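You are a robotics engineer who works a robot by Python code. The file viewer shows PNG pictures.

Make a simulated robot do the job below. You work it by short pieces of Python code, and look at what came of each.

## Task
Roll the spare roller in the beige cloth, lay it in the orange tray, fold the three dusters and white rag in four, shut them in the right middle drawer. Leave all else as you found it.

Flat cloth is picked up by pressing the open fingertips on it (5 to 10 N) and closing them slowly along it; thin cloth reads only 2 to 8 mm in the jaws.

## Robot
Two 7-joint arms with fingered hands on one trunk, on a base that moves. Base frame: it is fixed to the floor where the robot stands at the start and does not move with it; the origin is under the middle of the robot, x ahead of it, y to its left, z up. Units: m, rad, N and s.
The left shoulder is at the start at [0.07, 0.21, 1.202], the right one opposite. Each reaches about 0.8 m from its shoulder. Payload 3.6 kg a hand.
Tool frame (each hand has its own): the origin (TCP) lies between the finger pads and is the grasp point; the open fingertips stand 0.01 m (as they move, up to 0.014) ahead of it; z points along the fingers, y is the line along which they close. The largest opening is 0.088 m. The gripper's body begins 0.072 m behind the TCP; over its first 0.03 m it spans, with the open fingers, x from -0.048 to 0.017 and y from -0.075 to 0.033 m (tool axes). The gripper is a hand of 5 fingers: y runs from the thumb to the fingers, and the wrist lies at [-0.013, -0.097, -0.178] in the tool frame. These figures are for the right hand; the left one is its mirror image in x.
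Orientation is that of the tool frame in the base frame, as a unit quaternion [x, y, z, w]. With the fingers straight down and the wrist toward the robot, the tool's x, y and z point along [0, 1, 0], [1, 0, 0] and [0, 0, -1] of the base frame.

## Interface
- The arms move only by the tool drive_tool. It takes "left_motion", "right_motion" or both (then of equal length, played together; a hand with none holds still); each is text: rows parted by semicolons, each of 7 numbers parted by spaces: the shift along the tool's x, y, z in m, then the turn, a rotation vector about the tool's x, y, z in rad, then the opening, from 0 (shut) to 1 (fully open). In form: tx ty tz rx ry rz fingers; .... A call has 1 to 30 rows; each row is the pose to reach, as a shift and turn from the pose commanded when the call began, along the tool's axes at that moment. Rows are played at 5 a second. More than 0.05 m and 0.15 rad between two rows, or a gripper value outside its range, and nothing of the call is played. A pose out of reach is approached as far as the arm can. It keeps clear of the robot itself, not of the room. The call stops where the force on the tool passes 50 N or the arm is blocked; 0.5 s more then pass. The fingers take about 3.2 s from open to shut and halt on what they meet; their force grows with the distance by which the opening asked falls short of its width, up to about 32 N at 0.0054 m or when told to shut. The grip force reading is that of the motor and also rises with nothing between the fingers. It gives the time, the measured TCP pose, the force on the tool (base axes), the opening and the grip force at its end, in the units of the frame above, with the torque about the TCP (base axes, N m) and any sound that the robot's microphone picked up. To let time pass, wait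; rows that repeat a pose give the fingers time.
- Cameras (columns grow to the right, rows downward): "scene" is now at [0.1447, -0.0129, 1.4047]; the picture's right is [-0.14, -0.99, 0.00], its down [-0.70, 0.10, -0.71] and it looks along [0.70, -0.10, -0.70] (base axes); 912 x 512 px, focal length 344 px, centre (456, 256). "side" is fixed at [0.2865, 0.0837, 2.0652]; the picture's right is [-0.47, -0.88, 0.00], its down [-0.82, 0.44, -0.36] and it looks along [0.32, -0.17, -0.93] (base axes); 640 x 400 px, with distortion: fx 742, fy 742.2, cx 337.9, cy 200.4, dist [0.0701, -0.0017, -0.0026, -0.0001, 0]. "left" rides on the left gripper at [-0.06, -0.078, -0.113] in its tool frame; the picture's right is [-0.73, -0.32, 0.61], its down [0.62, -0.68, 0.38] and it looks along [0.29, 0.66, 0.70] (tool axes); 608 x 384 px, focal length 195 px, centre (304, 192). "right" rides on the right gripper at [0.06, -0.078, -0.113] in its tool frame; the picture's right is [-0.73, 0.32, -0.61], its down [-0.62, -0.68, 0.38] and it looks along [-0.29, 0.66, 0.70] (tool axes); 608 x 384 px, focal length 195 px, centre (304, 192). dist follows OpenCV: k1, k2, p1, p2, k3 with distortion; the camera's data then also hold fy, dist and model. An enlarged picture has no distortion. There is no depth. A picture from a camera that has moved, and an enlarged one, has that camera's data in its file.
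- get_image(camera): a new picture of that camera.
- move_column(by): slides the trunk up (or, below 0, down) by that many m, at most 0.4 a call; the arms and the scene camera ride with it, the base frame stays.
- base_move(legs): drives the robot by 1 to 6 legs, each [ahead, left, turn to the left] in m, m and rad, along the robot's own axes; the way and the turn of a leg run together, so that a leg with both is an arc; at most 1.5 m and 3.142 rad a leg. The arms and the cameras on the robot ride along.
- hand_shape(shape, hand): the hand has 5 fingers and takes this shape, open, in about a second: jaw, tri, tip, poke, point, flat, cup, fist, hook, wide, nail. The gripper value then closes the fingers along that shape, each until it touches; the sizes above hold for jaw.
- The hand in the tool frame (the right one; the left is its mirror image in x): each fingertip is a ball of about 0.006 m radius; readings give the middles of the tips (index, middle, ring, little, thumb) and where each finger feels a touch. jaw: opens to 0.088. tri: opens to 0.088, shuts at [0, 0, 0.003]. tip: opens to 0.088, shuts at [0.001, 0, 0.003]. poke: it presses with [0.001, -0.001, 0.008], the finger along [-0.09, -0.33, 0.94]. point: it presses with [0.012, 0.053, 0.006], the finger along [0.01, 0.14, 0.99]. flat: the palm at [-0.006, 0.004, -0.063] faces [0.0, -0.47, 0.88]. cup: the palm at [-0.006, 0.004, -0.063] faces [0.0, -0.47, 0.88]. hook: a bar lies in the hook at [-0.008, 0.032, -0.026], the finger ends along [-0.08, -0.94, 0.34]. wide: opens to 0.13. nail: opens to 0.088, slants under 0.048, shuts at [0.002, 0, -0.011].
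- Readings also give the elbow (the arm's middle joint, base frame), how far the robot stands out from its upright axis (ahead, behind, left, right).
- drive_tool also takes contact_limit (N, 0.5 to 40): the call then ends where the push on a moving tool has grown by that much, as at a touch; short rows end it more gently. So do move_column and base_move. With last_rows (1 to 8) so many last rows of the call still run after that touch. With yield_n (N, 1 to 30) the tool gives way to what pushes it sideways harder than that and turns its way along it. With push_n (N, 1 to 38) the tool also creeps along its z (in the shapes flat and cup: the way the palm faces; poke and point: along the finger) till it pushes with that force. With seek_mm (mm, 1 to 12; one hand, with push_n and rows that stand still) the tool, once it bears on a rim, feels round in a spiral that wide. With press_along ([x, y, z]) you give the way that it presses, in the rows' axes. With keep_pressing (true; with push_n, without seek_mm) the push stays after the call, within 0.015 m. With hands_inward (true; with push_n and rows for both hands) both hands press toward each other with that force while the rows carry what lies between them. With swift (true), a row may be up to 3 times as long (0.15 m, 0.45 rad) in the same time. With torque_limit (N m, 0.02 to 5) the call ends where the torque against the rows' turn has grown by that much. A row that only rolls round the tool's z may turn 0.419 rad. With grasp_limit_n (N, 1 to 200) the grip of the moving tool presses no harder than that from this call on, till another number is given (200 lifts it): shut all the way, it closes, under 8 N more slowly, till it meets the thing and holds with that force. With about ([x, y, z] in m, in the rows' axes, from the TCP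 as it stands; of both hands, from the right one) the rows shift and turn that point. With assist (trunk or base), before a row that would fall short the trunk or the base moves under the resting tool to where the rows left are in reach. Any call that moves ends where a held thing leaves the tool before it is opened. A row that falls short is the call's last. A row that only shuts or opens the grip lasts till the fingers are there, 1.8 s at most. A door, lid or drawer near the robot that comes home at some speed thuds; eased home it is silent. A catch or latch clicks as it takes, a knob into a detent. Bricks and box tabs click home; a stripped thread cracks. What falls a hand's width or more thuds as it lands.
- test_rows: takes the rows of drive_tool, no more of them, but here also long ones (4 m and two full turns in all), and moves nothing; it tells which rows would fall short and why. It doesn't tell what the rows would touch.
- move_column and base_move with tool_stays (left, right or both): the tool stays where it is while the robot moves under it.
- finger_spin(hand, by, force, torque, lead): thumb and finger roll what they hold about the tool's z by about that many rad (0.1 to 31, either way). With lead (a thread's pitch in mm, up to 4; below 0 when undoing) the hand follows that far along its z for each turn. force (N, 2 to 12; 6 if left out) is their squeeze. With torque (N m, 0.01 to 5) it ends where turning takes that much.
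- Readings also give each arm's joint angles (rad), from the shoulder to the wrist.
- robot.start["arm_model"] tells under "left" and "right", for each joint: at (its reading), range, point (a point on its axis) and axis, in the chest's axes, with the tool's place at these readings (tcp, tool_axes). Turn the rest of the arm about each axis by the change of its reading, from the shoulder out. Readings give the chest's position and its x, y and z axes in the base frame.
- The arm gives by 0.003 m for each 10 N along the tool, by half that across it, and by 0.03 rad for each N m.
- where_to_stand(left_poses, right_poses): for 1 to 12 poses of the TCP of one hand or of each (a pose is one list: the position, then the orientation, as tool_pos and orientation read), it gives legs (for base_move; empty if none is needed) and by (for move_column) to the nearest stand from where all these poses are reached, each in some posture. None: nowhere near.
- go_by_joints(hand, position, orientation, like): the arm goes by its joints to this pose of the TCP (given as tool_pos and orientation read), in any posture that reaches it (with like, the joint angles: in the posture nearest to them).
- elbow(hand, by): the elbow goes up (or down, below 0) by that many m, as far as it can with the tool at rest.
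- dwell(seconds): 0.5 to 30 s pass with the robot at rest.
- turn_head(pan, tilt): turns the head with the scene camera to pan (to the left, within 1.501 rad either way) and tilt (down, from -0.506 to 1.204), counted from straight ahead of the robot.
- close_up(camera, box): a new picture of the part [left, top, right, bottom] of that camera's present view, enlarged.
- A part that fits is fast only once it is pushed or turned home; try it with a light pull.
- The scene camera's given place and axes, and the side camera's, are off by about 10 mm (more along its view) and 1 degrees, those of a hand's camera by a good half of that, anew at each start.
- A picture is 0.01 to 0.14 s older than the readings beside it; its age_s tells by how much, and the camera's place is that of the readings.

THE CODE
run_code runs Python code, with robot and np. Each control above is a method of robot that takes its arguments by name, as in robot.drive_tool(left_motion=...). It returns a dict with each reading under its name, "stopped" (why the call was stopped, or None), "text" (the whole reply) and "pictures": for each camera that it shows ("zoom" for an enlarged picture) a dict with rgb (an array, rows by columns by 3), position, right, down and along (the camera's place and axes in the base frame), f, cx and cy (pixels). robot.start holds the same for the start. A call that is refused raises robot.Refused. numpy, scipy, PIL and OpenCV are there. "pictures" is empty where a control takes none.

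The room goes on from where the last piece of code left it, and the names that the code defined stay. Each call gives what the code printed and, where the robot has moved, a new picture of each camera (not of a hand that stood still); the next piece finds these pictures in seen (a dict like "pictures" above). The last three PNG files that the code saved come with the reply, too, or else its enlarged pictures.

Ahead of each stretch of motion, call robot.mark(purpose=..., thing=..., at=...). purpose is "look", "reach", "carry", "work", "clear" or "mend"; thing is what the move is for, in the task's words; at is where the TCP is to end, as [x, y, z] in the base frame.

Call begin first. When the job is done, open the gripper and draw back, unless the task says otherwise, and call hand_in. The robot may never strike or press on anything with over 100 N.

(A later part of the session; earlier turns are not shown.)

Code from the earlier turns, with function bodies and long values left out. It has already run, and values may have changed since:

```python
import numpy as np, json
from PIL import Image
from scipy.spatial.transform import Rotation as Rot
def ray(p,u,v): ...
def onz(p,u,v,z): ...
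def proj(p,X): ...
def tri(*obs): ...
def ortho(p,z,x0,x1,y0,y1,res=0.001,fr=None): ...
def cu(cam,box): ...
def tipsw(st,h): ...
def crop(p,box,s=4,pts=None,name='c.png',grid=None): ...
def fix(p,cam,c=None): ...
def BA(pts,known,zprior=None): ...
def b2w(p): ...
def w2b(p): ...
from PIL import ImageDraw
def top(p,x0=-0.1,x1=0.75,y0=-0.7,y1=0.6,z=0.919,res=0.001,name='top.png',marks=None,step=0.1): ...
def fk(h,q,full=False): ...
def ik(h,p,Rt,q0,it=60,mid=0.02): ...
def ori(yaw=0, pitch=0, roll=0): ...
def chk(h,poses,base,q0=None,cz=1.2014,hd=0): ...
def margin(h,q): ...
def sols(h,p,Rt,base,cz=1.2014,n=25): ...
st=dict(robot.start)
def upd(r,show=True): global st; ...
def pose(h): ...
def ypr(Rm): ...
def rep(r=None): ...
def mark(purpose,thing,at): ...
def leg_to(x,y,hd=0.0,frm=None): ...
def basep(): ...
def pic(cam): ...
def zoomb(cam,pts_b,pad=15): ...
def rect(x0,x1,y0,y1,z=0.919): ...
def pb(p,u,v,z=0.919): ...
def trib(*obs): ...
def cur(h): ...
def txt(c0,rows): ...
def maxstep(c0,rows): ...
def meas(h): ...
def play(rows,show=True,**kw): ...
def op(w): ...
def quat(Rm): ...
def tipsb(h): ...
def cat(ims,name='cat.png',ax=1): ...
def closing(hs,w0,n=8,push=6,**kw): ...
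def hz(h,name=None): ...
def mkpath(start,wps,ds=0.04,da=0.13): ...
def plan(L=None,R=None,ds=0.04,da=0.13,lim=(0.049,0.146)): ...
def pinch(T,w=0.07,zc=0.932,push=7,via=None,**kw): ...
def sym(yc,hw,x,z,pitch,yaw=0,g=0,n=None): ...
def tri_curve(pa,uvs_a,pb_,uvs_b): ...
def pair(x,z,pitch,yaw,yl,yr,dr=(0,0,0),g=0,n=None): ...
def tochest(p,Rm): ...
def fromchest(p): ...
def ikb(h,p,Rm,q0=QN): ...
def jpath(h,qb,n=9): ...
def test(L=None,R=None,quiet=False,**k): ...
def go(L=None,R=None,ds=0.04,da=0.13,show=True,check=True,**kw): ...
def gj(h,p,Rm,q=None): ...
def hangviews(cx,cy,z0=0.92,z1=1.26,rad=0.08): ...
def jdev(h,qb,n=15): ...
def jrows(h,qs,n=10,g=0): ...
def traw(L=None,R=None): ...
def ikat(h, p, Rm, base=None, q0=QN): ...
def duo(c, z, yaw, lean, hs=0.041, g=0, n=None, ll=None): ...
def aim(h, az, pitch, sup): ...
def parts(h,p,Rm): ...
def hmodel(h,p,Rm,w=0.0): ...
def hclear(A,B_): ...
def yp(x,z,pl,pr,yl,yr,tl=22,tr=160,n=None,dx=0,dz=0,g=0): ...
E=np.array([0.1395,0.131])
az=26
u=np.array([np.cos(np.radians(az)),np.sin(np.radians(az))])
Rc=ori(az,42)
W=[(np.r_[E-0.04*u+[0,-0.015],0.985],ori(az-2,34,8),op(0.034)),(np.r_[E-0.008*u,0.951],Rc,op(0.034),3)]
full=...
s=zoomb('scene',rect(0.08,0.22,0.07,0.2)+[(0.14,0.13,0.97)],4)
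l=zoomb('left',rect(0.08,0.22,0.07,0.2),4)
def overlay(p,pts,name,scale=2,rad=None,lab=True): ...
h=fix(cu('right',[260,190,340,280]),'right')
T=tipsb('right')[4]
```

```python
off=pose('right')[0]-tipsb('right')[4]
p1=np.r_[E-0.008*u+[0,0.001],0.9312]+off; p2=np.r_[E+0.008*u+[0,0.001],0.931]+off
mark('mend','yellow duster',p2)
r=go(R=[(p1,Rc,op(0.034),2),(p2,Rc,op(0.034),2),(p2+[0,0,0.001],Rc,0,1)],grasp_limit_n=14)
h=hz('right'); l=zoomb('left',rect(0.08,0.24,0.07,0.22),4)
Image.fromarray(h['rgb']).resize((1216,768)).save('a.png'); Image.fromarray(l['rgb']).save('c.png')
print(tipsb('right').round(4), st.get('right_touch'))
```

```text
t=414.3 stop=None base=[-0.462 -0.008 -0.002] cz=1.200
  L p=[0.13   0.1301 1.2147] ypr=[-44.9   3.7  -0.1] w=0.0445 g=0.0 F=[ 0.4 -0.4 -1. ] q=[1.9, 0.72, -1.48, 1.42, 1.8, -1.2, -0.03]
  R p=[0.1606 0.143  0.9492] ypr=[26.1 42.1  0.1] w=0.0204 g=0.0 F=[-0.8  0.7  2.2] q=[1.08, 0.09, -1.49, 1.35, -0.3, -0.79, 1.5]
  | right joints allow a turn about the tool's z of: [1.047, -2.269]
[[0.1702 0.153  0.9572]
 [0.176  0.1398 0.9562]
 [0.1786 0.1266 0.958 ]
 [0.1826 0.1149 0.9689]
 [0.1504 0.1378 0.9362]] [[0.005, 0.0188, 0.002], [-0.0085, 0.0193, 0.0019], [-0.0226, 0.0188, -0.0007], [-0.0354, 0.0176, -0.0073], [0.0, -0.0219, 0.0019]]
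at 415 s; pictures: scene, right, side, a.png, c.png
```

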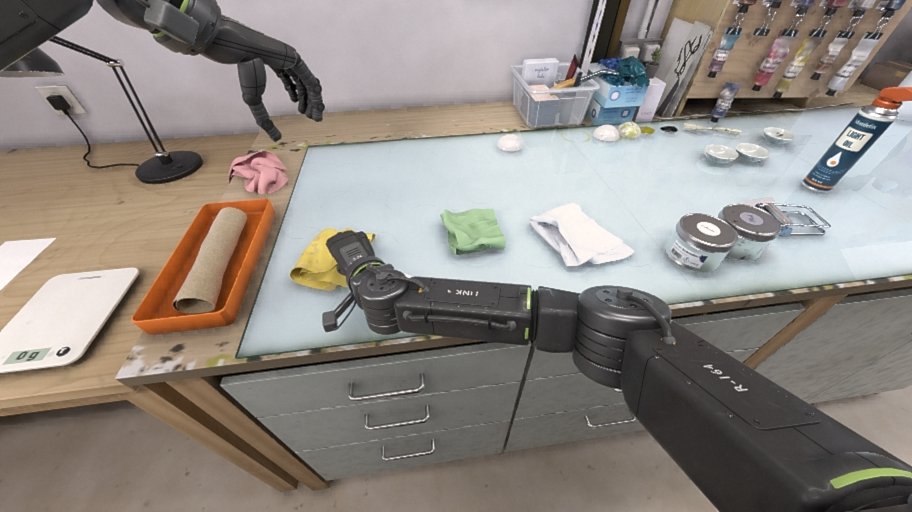

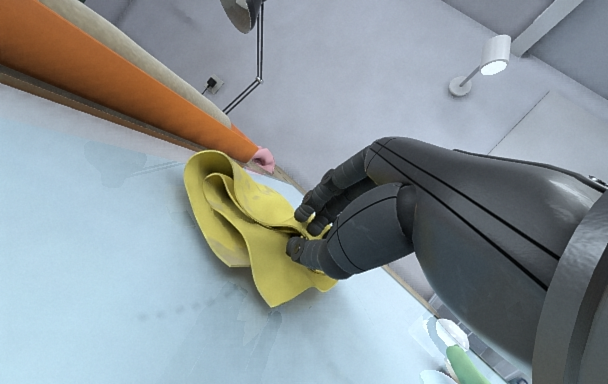

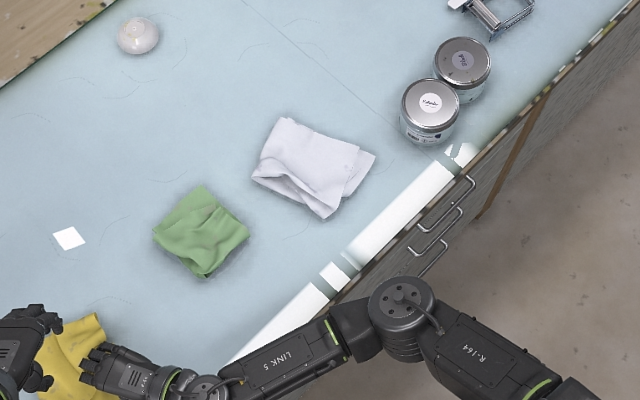

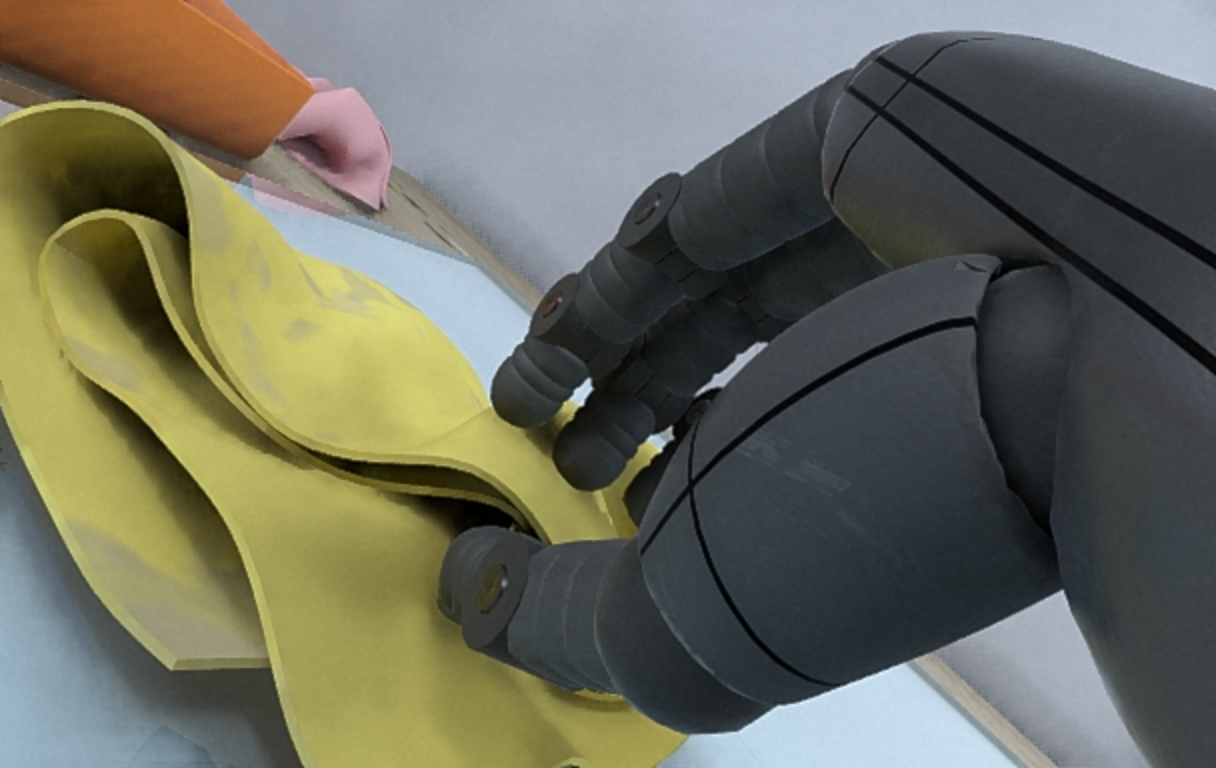

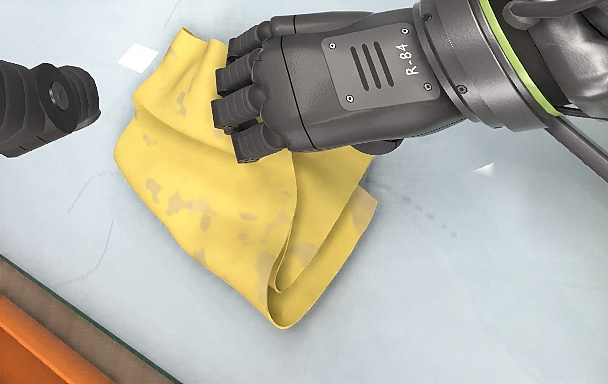

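```python
r=robot.get_image(camera='right'); upd(r)
h=hz('right'); l=zoomb('left',rect(0.08,0.26,0.07,0.24),4)
Image.fromarray(h['rgb']).resize((1216,768)).save('a.png'); Image.fromarray(l['rgb']).resize((1216,768)).save('c.png')
print(tipsb('right').round(4), r['text'])
```

```text
t=414.3 stop=None base=[-0.462 -0.008 -0.002] cz=1.200
  L p=[0.13   0.1301 1.2147] ypr=[-44.9   3.7  -0.1] w=0.0445 g=0.0 F=[ 0.4 -0.4 -1. ] q=[1.9, 0.72, -1.48, 1.42, 1.8, -1.2, -0.03]
  R p=[0.1606 0.143  0.9492] ypr=[26.1 42.1  0.1] w=0.0204 g=0.0 F=[-0.8  0.7  2.2] q=[1.08, 0.09, -1.49, 1.35, -0.3, -0.79, 1.5]
  | taken
[[0.1702 0.153  0.9572]
 [0.176  0.1398 0.9562]
 [0.1786 0.1266 0.958 ]
 [0.1826 0.1149 0.9689]
 [0.1504 0.1378 0.9362]] taken
at 416 s; pictures: a.png, c.png
```

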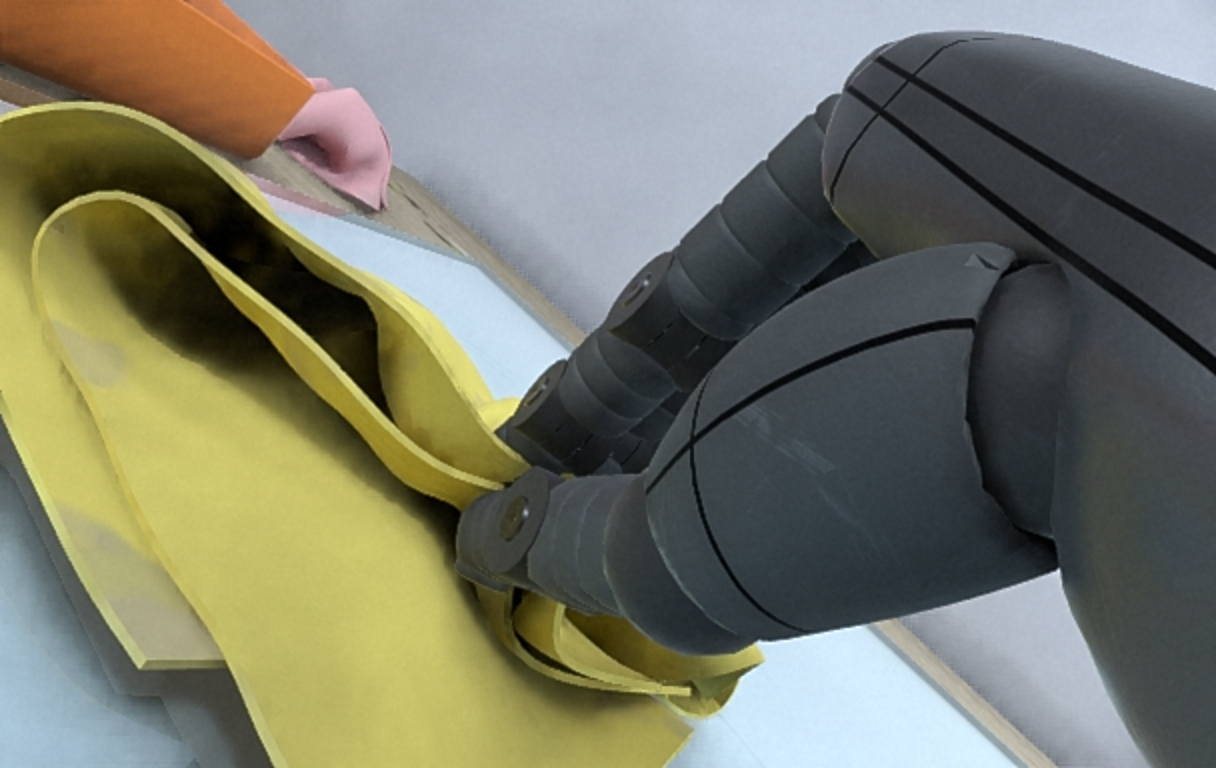

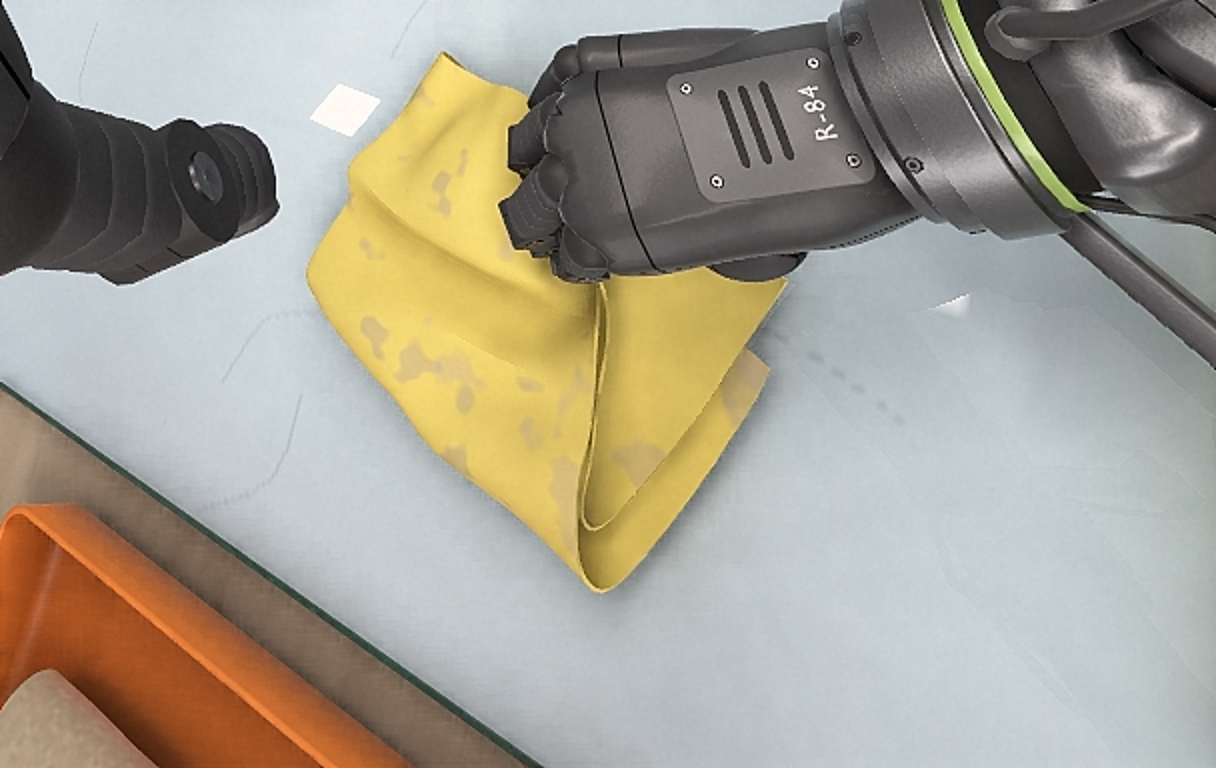

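```python
W=[(np.array([0.152,0.141,0.980]),ori(18,42),0,2),(np.array([0.122,0.138,0.992]),ori(0,40),0,4)]
mark('mend','yellow duster',W[-1][0])
r=go(R=W)
h=hz('right'); l=zoomb('left',rect(0.06,0.28,0.06,0.26),4); s=zoomb('side',rect(0.06,0.28,0.04,0.24),4)
Image.fromarray(h['rgb']).resize((1216,768)).save('a.png'); Image.fromarray(l['rgb']).resize((1216,768)).save('b.png'); Image.fromarray(s['rgb']).save('c.png')
```

```text
t=418.0 stop=None base=[-0.462 -0.007 -0.002] cz=1.199
  L p=[0.1304 0.1297 1.2144] ypr=[-44.9   3.7  -0.1] w=0.0445 g=0.0 F=[ 0.  0. -1.] q=[1.9, 0.71, -1.48, 1.42, 1.8, -1.2, -0.03]
  R p=[0.1217 0.138  0.9926] ypr=[ 0.1 40.  -0.2] w=0.0000 g=14.0 F=[-0.8  0.4  2.3] q=[0.87, -0.14, -1.21, 1.42, -0.51, -1.39, 1.26]
  | right joints allow a turn about the tool's z of: [0.175, -2.793]
at 418 s; pictures: scene, right, side, a.png, b.png, c.png
```

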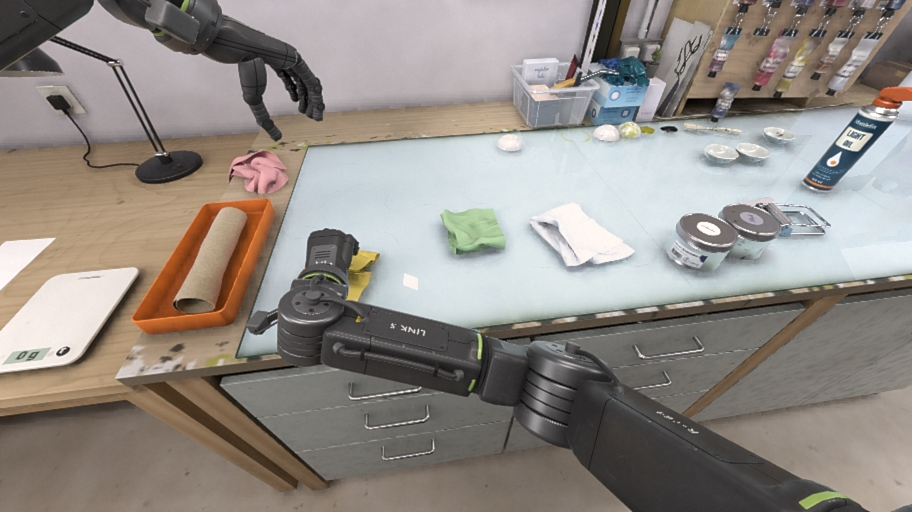

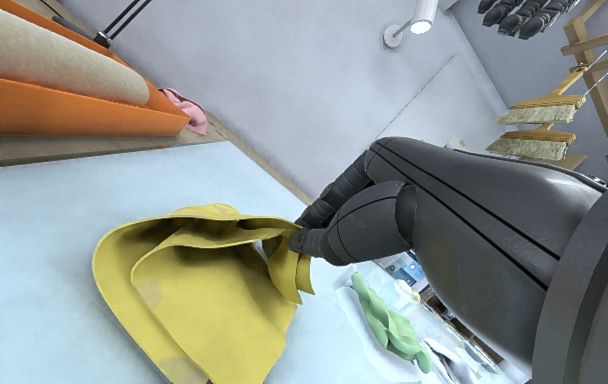

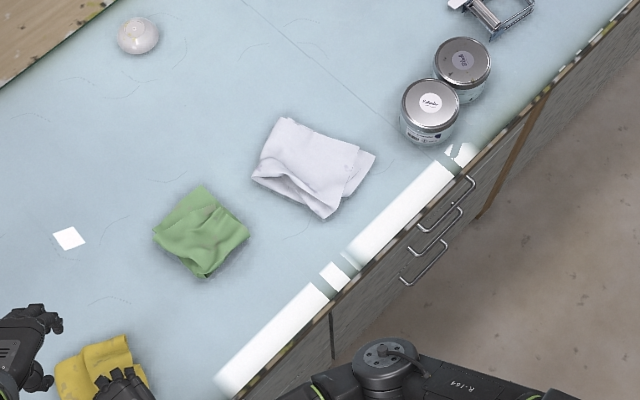

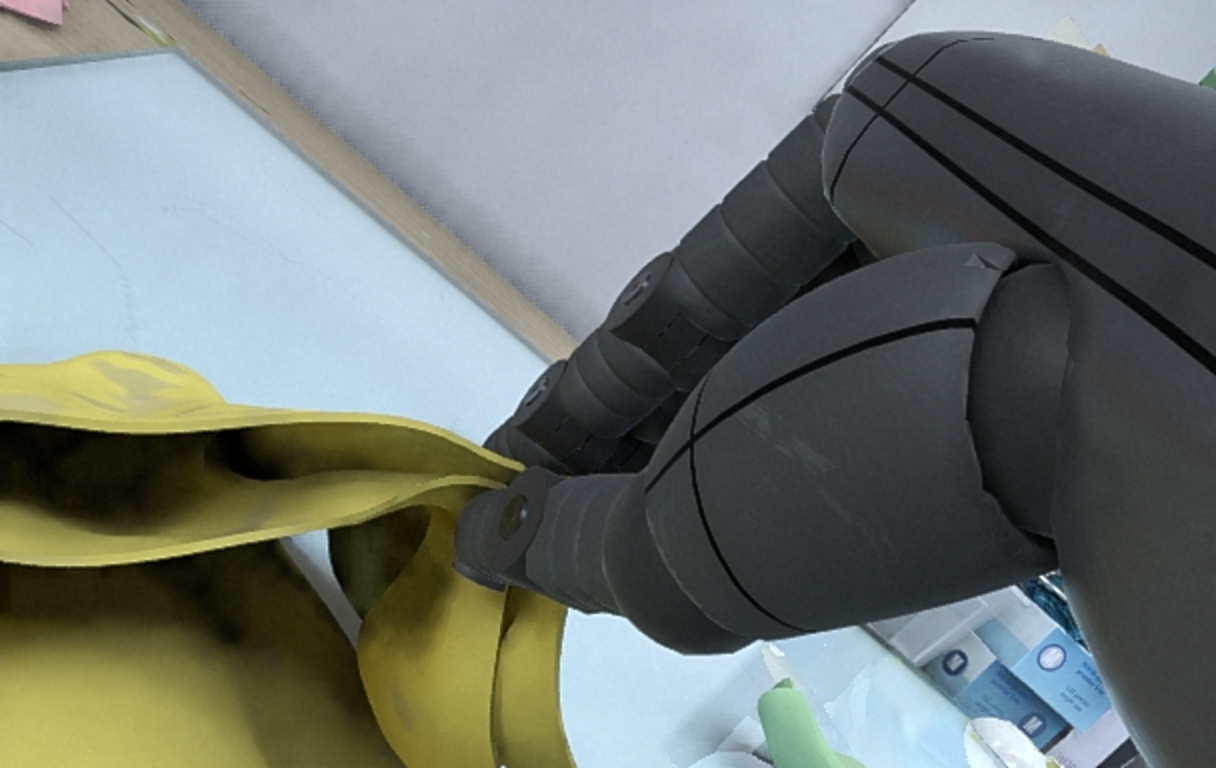

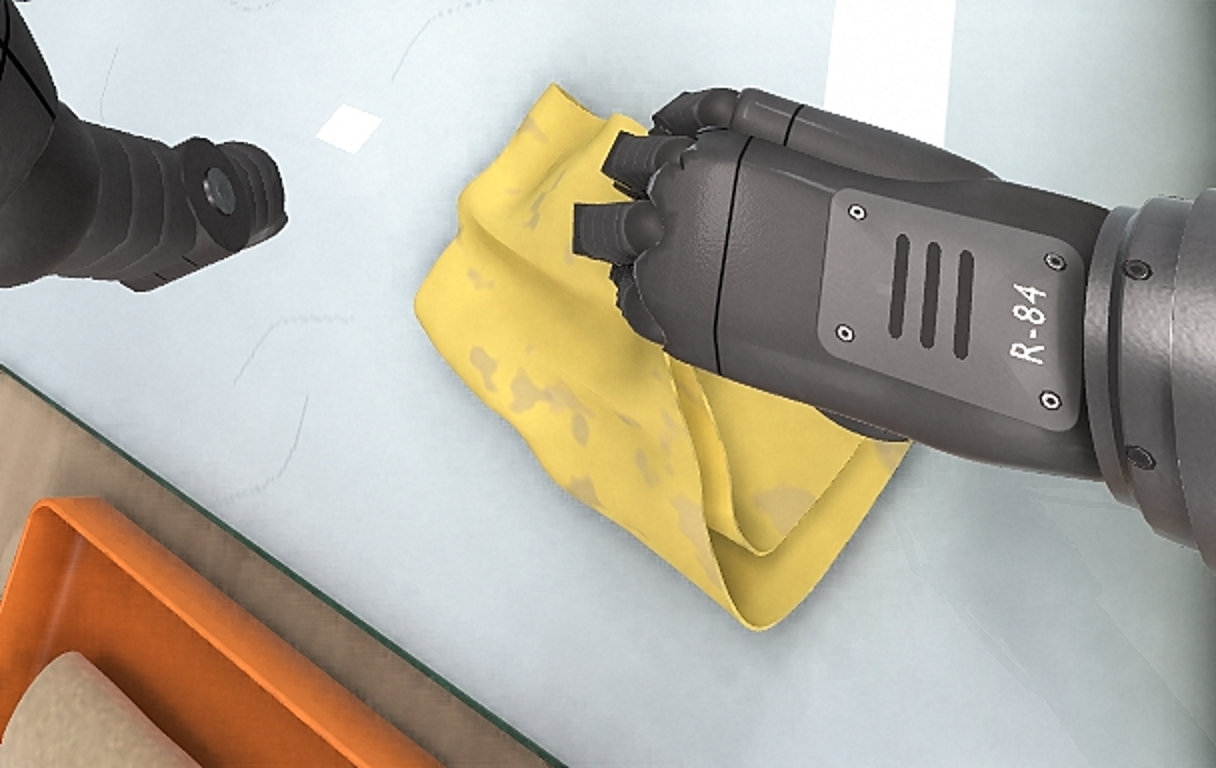

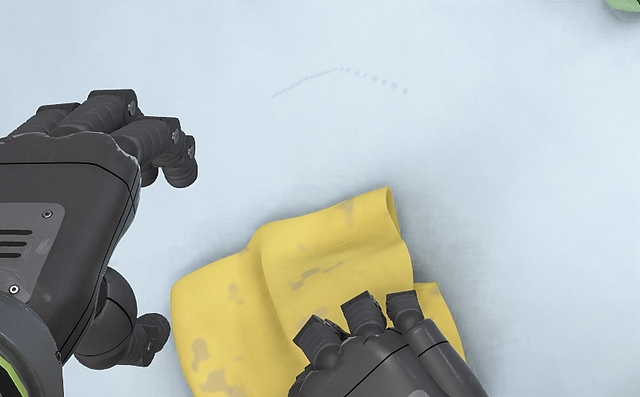

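```python
R_=fix(cu('right',[70,170,370,384]),'right')
Image.fromarray(R_['rgb']).resize((R_['rgb'].shape[1]*2,R_['rgb'].shape[0]*2)).save('a.png')
l=zoomb('left',rect(0.03,0.28,0.04,0.26),4)
top(l,0.0,0.3,0.0,0.3,z=0.922,res=0.0004,name='b.png',step=0.05)
s=zoomb('scene',rect(0.03,0.28,0.04,0.26),4); Image.fromarray(s['rgb']).save('c.png')
print(R_['rgb'].shape)
```

```text
(384, 608, 3)
at 418 s; pictures: a.png, b.png, c.png
```

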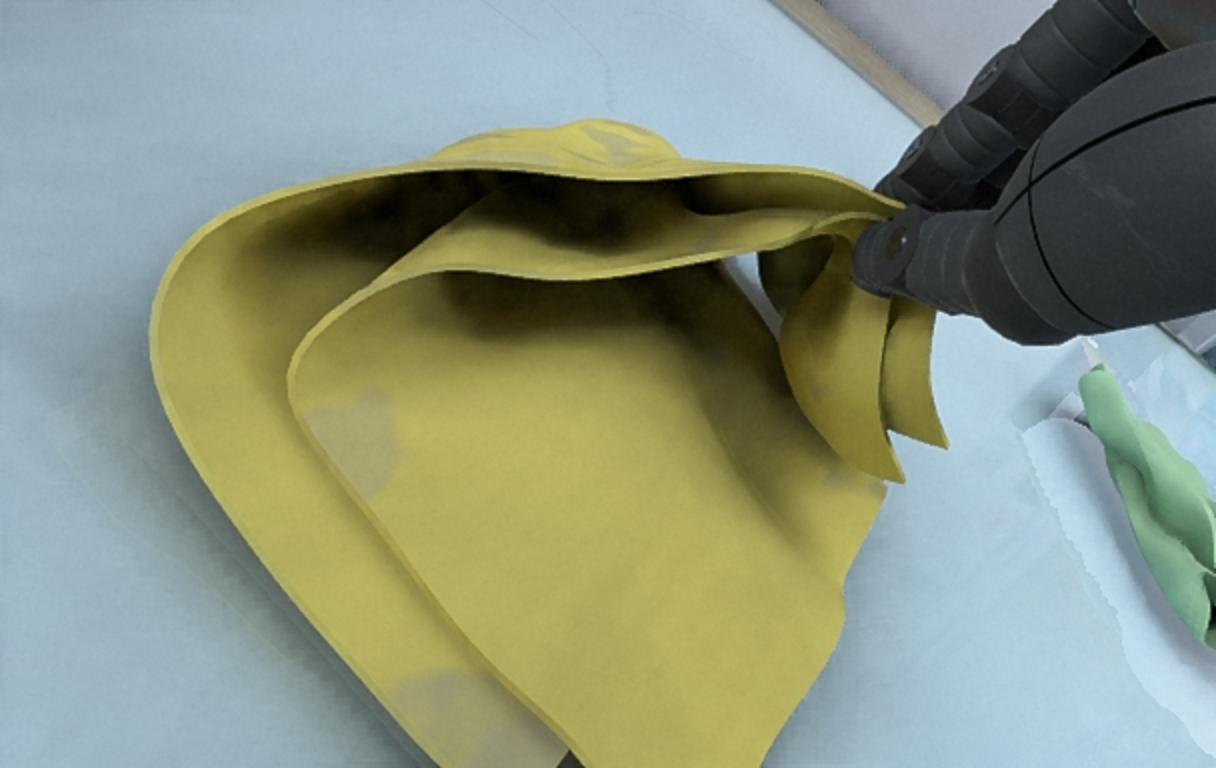

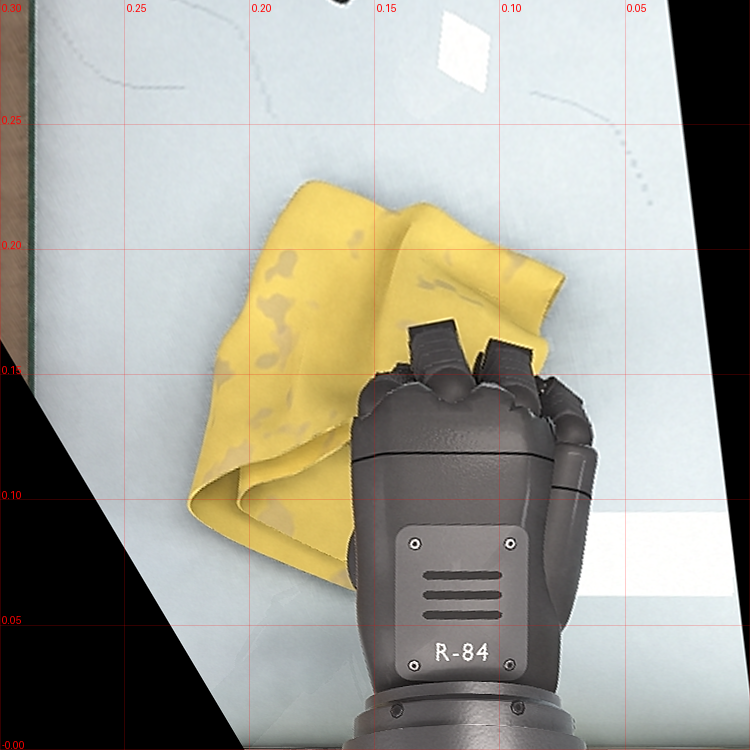

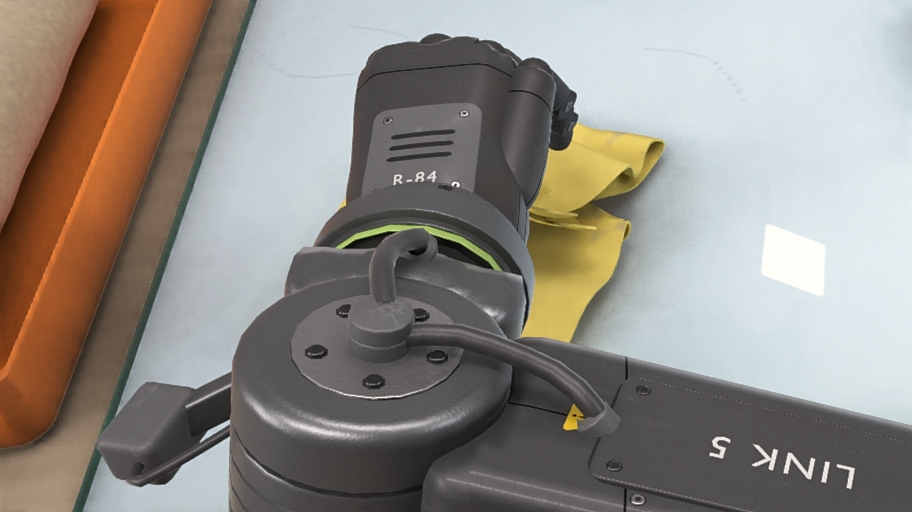

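```python
def rotz(a): return Rot.from_euler('z',a,degrees=True).as_matrix()
Rw=[(np.array([0.067,0.130,0.985]),ori(10,36),0)]
print(test(R=Rw))
for yaw in (-115,-105,-95):
    Lw=[(np.array([0.15,0.17,1.10]),ori(-85,4),op(0.055)),(np.array([0.136,0.125,0.99]),ori(yaw,2),op(0.055)),(np.array([0.136,0.125,0.932]),ori(yaw,2),op(0.055))]
    print(yaw,test(L=Lw,R=[Rw[0]+(4,),Rw[0],Rw[0]]),[hclear(hmodel('left',w_[0],w_[1],0.055),hmodel('right',Rw[0][0],Rw[0][1],0)).round(3) for w_ in Lw])
```

```text
2 rows: every row is in reach
True
13 rows: left hand would fall short: row 9, 10, 11, 12, 13 (row 9: joint 5, 6 at its end (1 is at the shoulder); short by 0.007 m and 0.035 rad; no clear posture reaches the last pose from here; it does with the base 0.1 m ahead and 0.0 to the left; it does with the tool turned by [0.157, -0.209, 0.0] rad about the base axes; with assist the robot looks for a place from which the rows are in reach)
-115 False [np.float64(0.083), np.float64(0.022), np.float64(0.026)]
11 rows: every row is in reach
-105 True [np.float64(0.083), np.float64(0.03), np.float64(0.03)]
11 rows: every row is in reach
-95 True [np.float64(0.083), np.float64(0.038), np.float64(0.035)]
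at 418 s; pictures: scene, side
```

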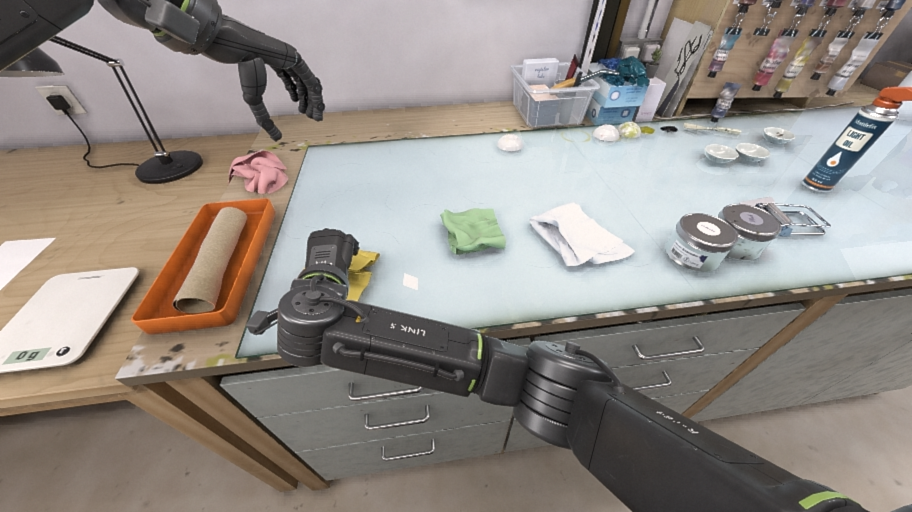

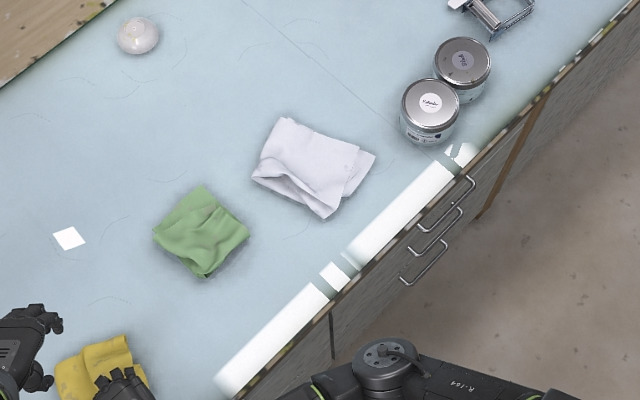

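```python
Lw=[(np.array([0.15,0.16,1.10]),ori(-82,3),op(0.055),5),(np.array([0.136,0.125,0.995]),ori(-105,2),op(0.055),4)]
Rw=[(np.array([0.075,0.131,0.986]),ori(8,37),0,5),(np.array([0.067,0.130,0.985]),ori(10,36),0,4)]
mark('mend','yellow duster',Lw[-1][0])
r=go(Lw,Rw)
P=rect(-0.02,0.2,0.04,0.25)
V={c:zoomb(c,P,4) for c in ['scene','left']}; V['right']=pic('right')
top(V['left'],-0.05,0.25,0.0,0.3,z=0.93,res=0.0004,name='a.png',step=0.05,marks=tipsb('left'))
Image.fromarray(V['scene']['rgb']).save('b.png')
print(tipsb('left').round(3))
```

```text
t=420.6 stop=None base=[-0.462 -0.007 -0.002] cz=1.199
  L p=[0.137  0.1255 0.9953] ypr=[-104.9    2.     0.4] w=0.0554 g=0.1 F=[ 0.1 -0.3 -0.5] q=[1.56, 0.46, -1.66, 0.87, 2.3, -1.41, -1.51]
  R p=[0.0667 0.1302 0.9845] ypr=[ 9.9 35.9 -0. ] w=0.0000 g=13.8 F=[-0.6  0.3  2.2] q=[0.75, -0.02, -1.19, 1.72, -0.42, -1.39, 1.09]
  | left joints allow a turn about the tool's z of: [0.0, -1.222] | right joints allow a turn about the tool's z of: [0.175, -3.316]
[[0.124 0.095 0.994]
 [0.137 0.091 0.994]
 [0.152 0.087 0.996]
 [0.161 0.082 1.007]
 [0.145 0.158 0.992]]
at 421 s; pictures: scene, right, left, side, a.png, b.png
```

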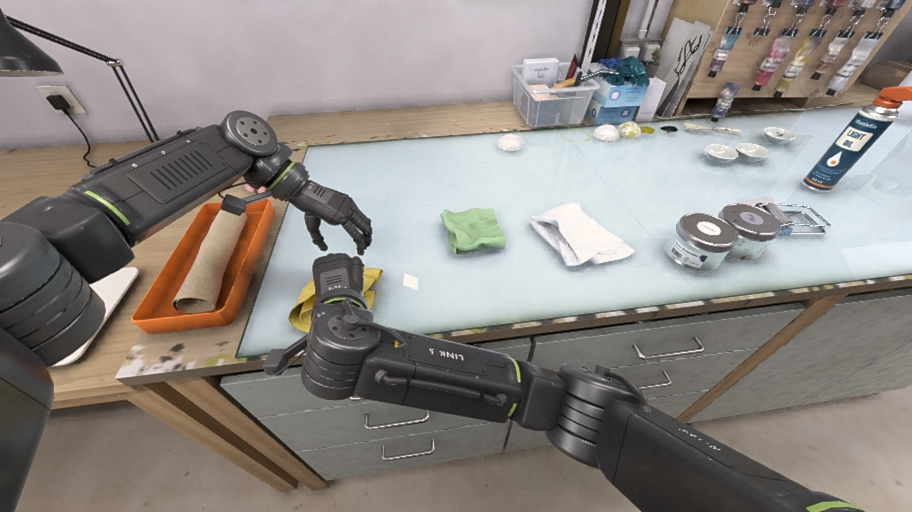

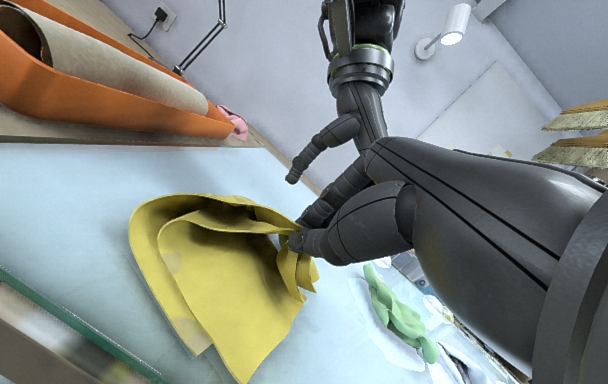

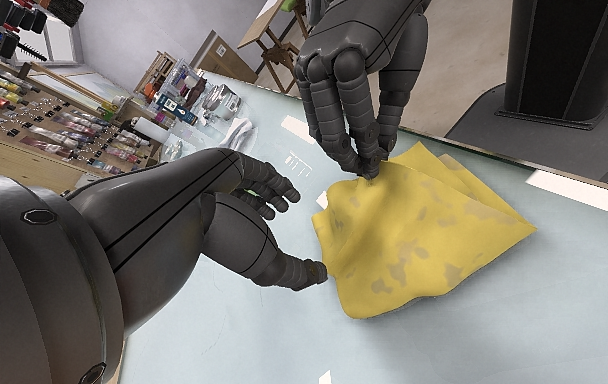

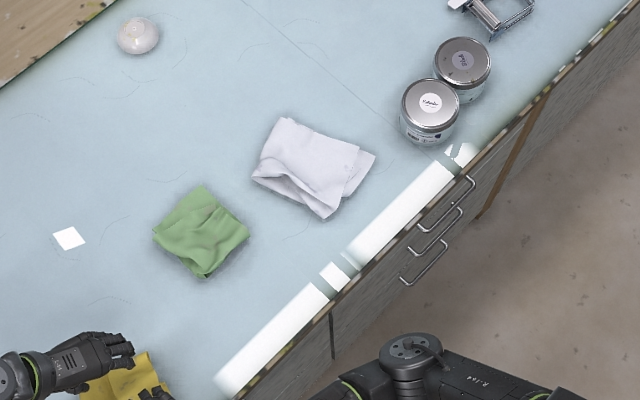

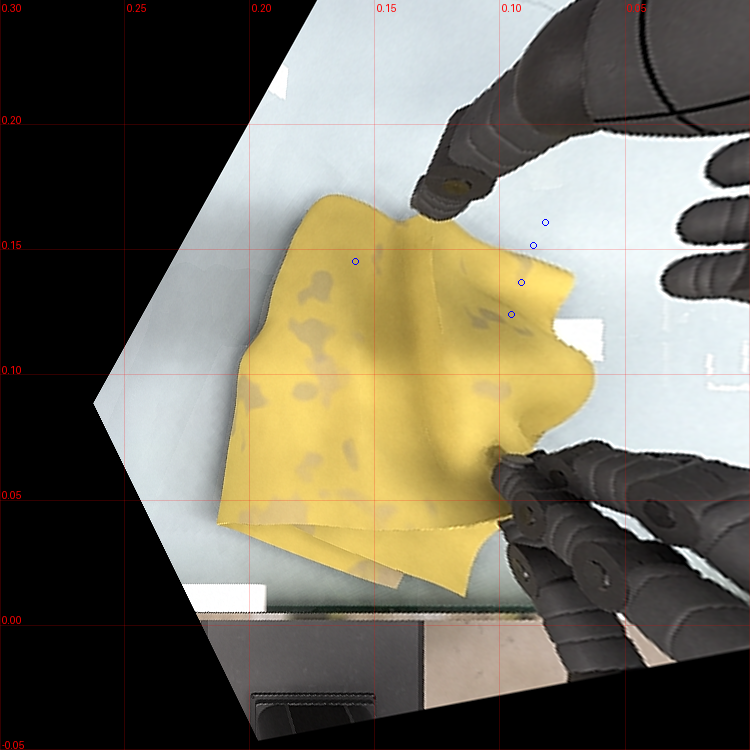

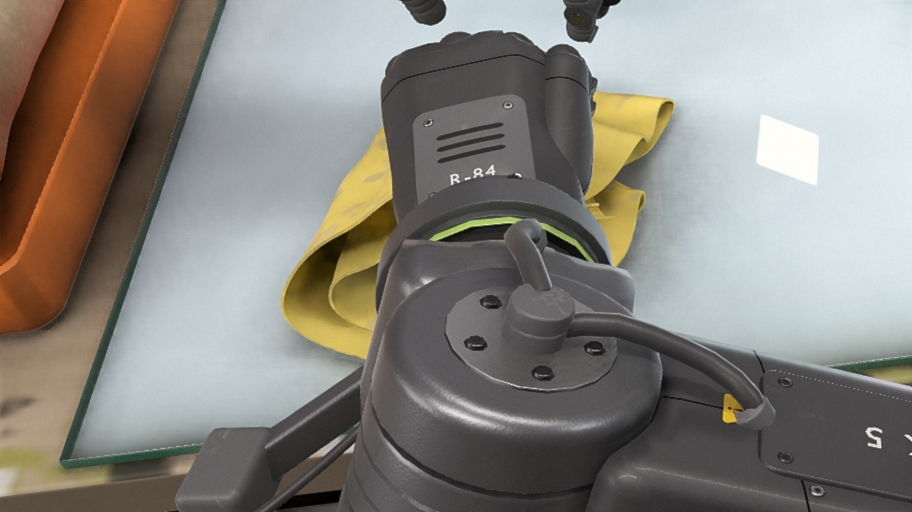

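```python
Rl=ori(-105,0); pl=np.array([0.134,0.125,0.94])
mark('mend','yellow duster',pl)
r=go(L=[(pl+[0,0,0.003],Rl,op(0.055),3)],show=False)
r=play({'left':[(pl,Rl,op(0.055))]*3},push_n=5,keep_pressing=True)
print(tipsb('left').round(3), r['text'].split('\n')[-3:])
for a_,p_ in ((-5,30),(0,32),(5,34),(10,36)):
    print(a_,p_,test(R=[(np.array([0.04,0.137,0.975]),ori(a_+3,p_),0),(np.array([0.03,0.14,0.95]),ori(a_,p_),0)],quiet=True))
```

```text
t=422.7 stop=None base=[-0.462 -0.008 -0.002] cz=1.198
  L p=[0.1337 0.1254 0.9342] ypr=[-105.3   -0.3   -0.2] w=0.0554 g=0.1 F=[ 0.2 -0.4  0.7] q=[1.48, 0.43, -1.71, 0.84, 2.28, -1.34, -1.57]
  R p=[0.0666 0.1302 0.9848] ypr=[ 9.9 35.9 -0. ] w=0.0000 g=14.0 F=[-0.6  0.6  2.5] q=[0.75, -0.02, -1.19, 1.72, -0.42, -1.39, 1.09]
  | left_mean force: [0.09, 0.02, -0.03] | left_still pressing with: 5 | right_mean force: [-0.74, 0.25, 2.14] | left joints allow a turn about the tool's z of: [0.0, -1.047]
[[0.12  0.095 0.931]
 [0.133 0.091 0.931]
 [0.148 0.086 0.933]
 [0.158 0.081 0.944]
 [0.142 0.158 0.932]] ['chest position: [0.0349, 0.0029, 1.1982]', 'chest axes: [[0.9555, 0.2949, -0.0032], [-0.2949, 0.9555, -0.001], [0.0028, 0.0019, 1.0]]', 'head pan, tilt: [-0.136, 0.778]']
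3 rows: right hand would fall short: row 2, 3 (row 2: the arm would meet the robot's body; short by 0.016 m and 0.122 rad; the last pose is in reach with the trunk moved by -0.15 m; with assist the robot looks for a place from which the rows are in reach)
-5 30 False
3 rows: right hand would fall short: row 2, 3 (row 2: the arm would meet the robot's body; short by 0.008 m and 0.035 rad; the last pose is in reach with the trunk moved by -0.1 m; with assist the robot looks for a place from which the rows are in reach)
0 32 False
5 34 True
10 36 True
at 423 s; pictures: scene, left, side
```

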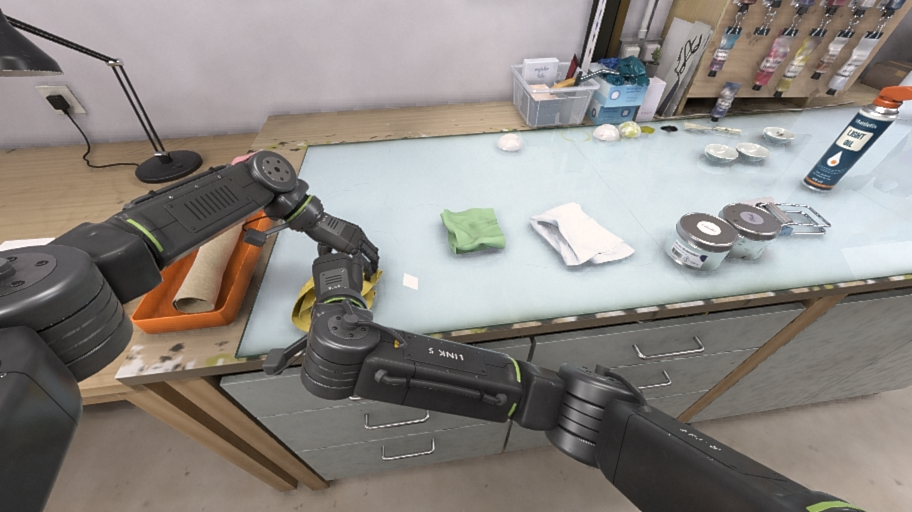

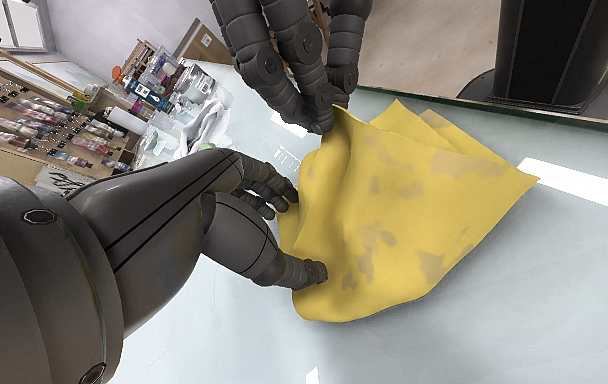

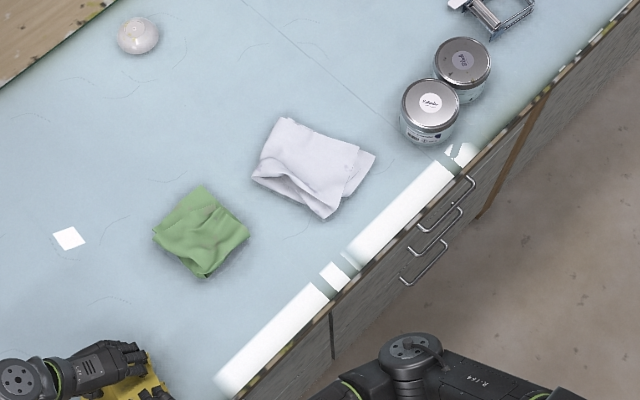

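```python
W=[(np.array([0.046,0.135,0.978]),ori(7,35),0,2),(np.array([0.032,0.138,0.957]),ori(4,34),0,3)]
mark('mend','yellow duster',W[-1][0])
r=go(R=W)
P=rect(-0.02,0.2,0.04,0.25)
V={c:zoomb(c,P,4) for c in ['scene','left','side']}; V['right']=fix(cu('right',[100,120,400,384]),'right')
Image.fromarray(V['left']['rgb']).resize((1216,768)).save('a.png');Image.fromarray(V['right']['rgb']).resize((1216,768)).save('b.png')
Image.fromarray(V['scene']['rgb']).save('c.png')
```

```text
t=424.3 stop=None base=[-0.463 -0.008 -0.002] cz=1.200
  L p=[0.1338 0.1255 0.9316] ypr=[-105.3   -0.1   -0.2] w=0.0568 g=0.1 F=[-1.7  0.4  4.1] q=[1.47, 0.42, -1.71, 0.82, 2.28, -1.34, -1.58]
  R p=[0.032  0.1377 0.9573] ypr=[ 3.9 34.2 -0.1] w=0.0000 g=14.1 F=[ 1.3 -0.3  2.1] q=[0.51, -0.16, -1.11, 1.7, -0.69, -1.41, 1.01]
  | left_still pressing with: 5 | right joints allow a turn about the tool's z of: [0.0, -3.316]
at 425 s; pictures: scene, right, side, a.png, b.png, c.png
```

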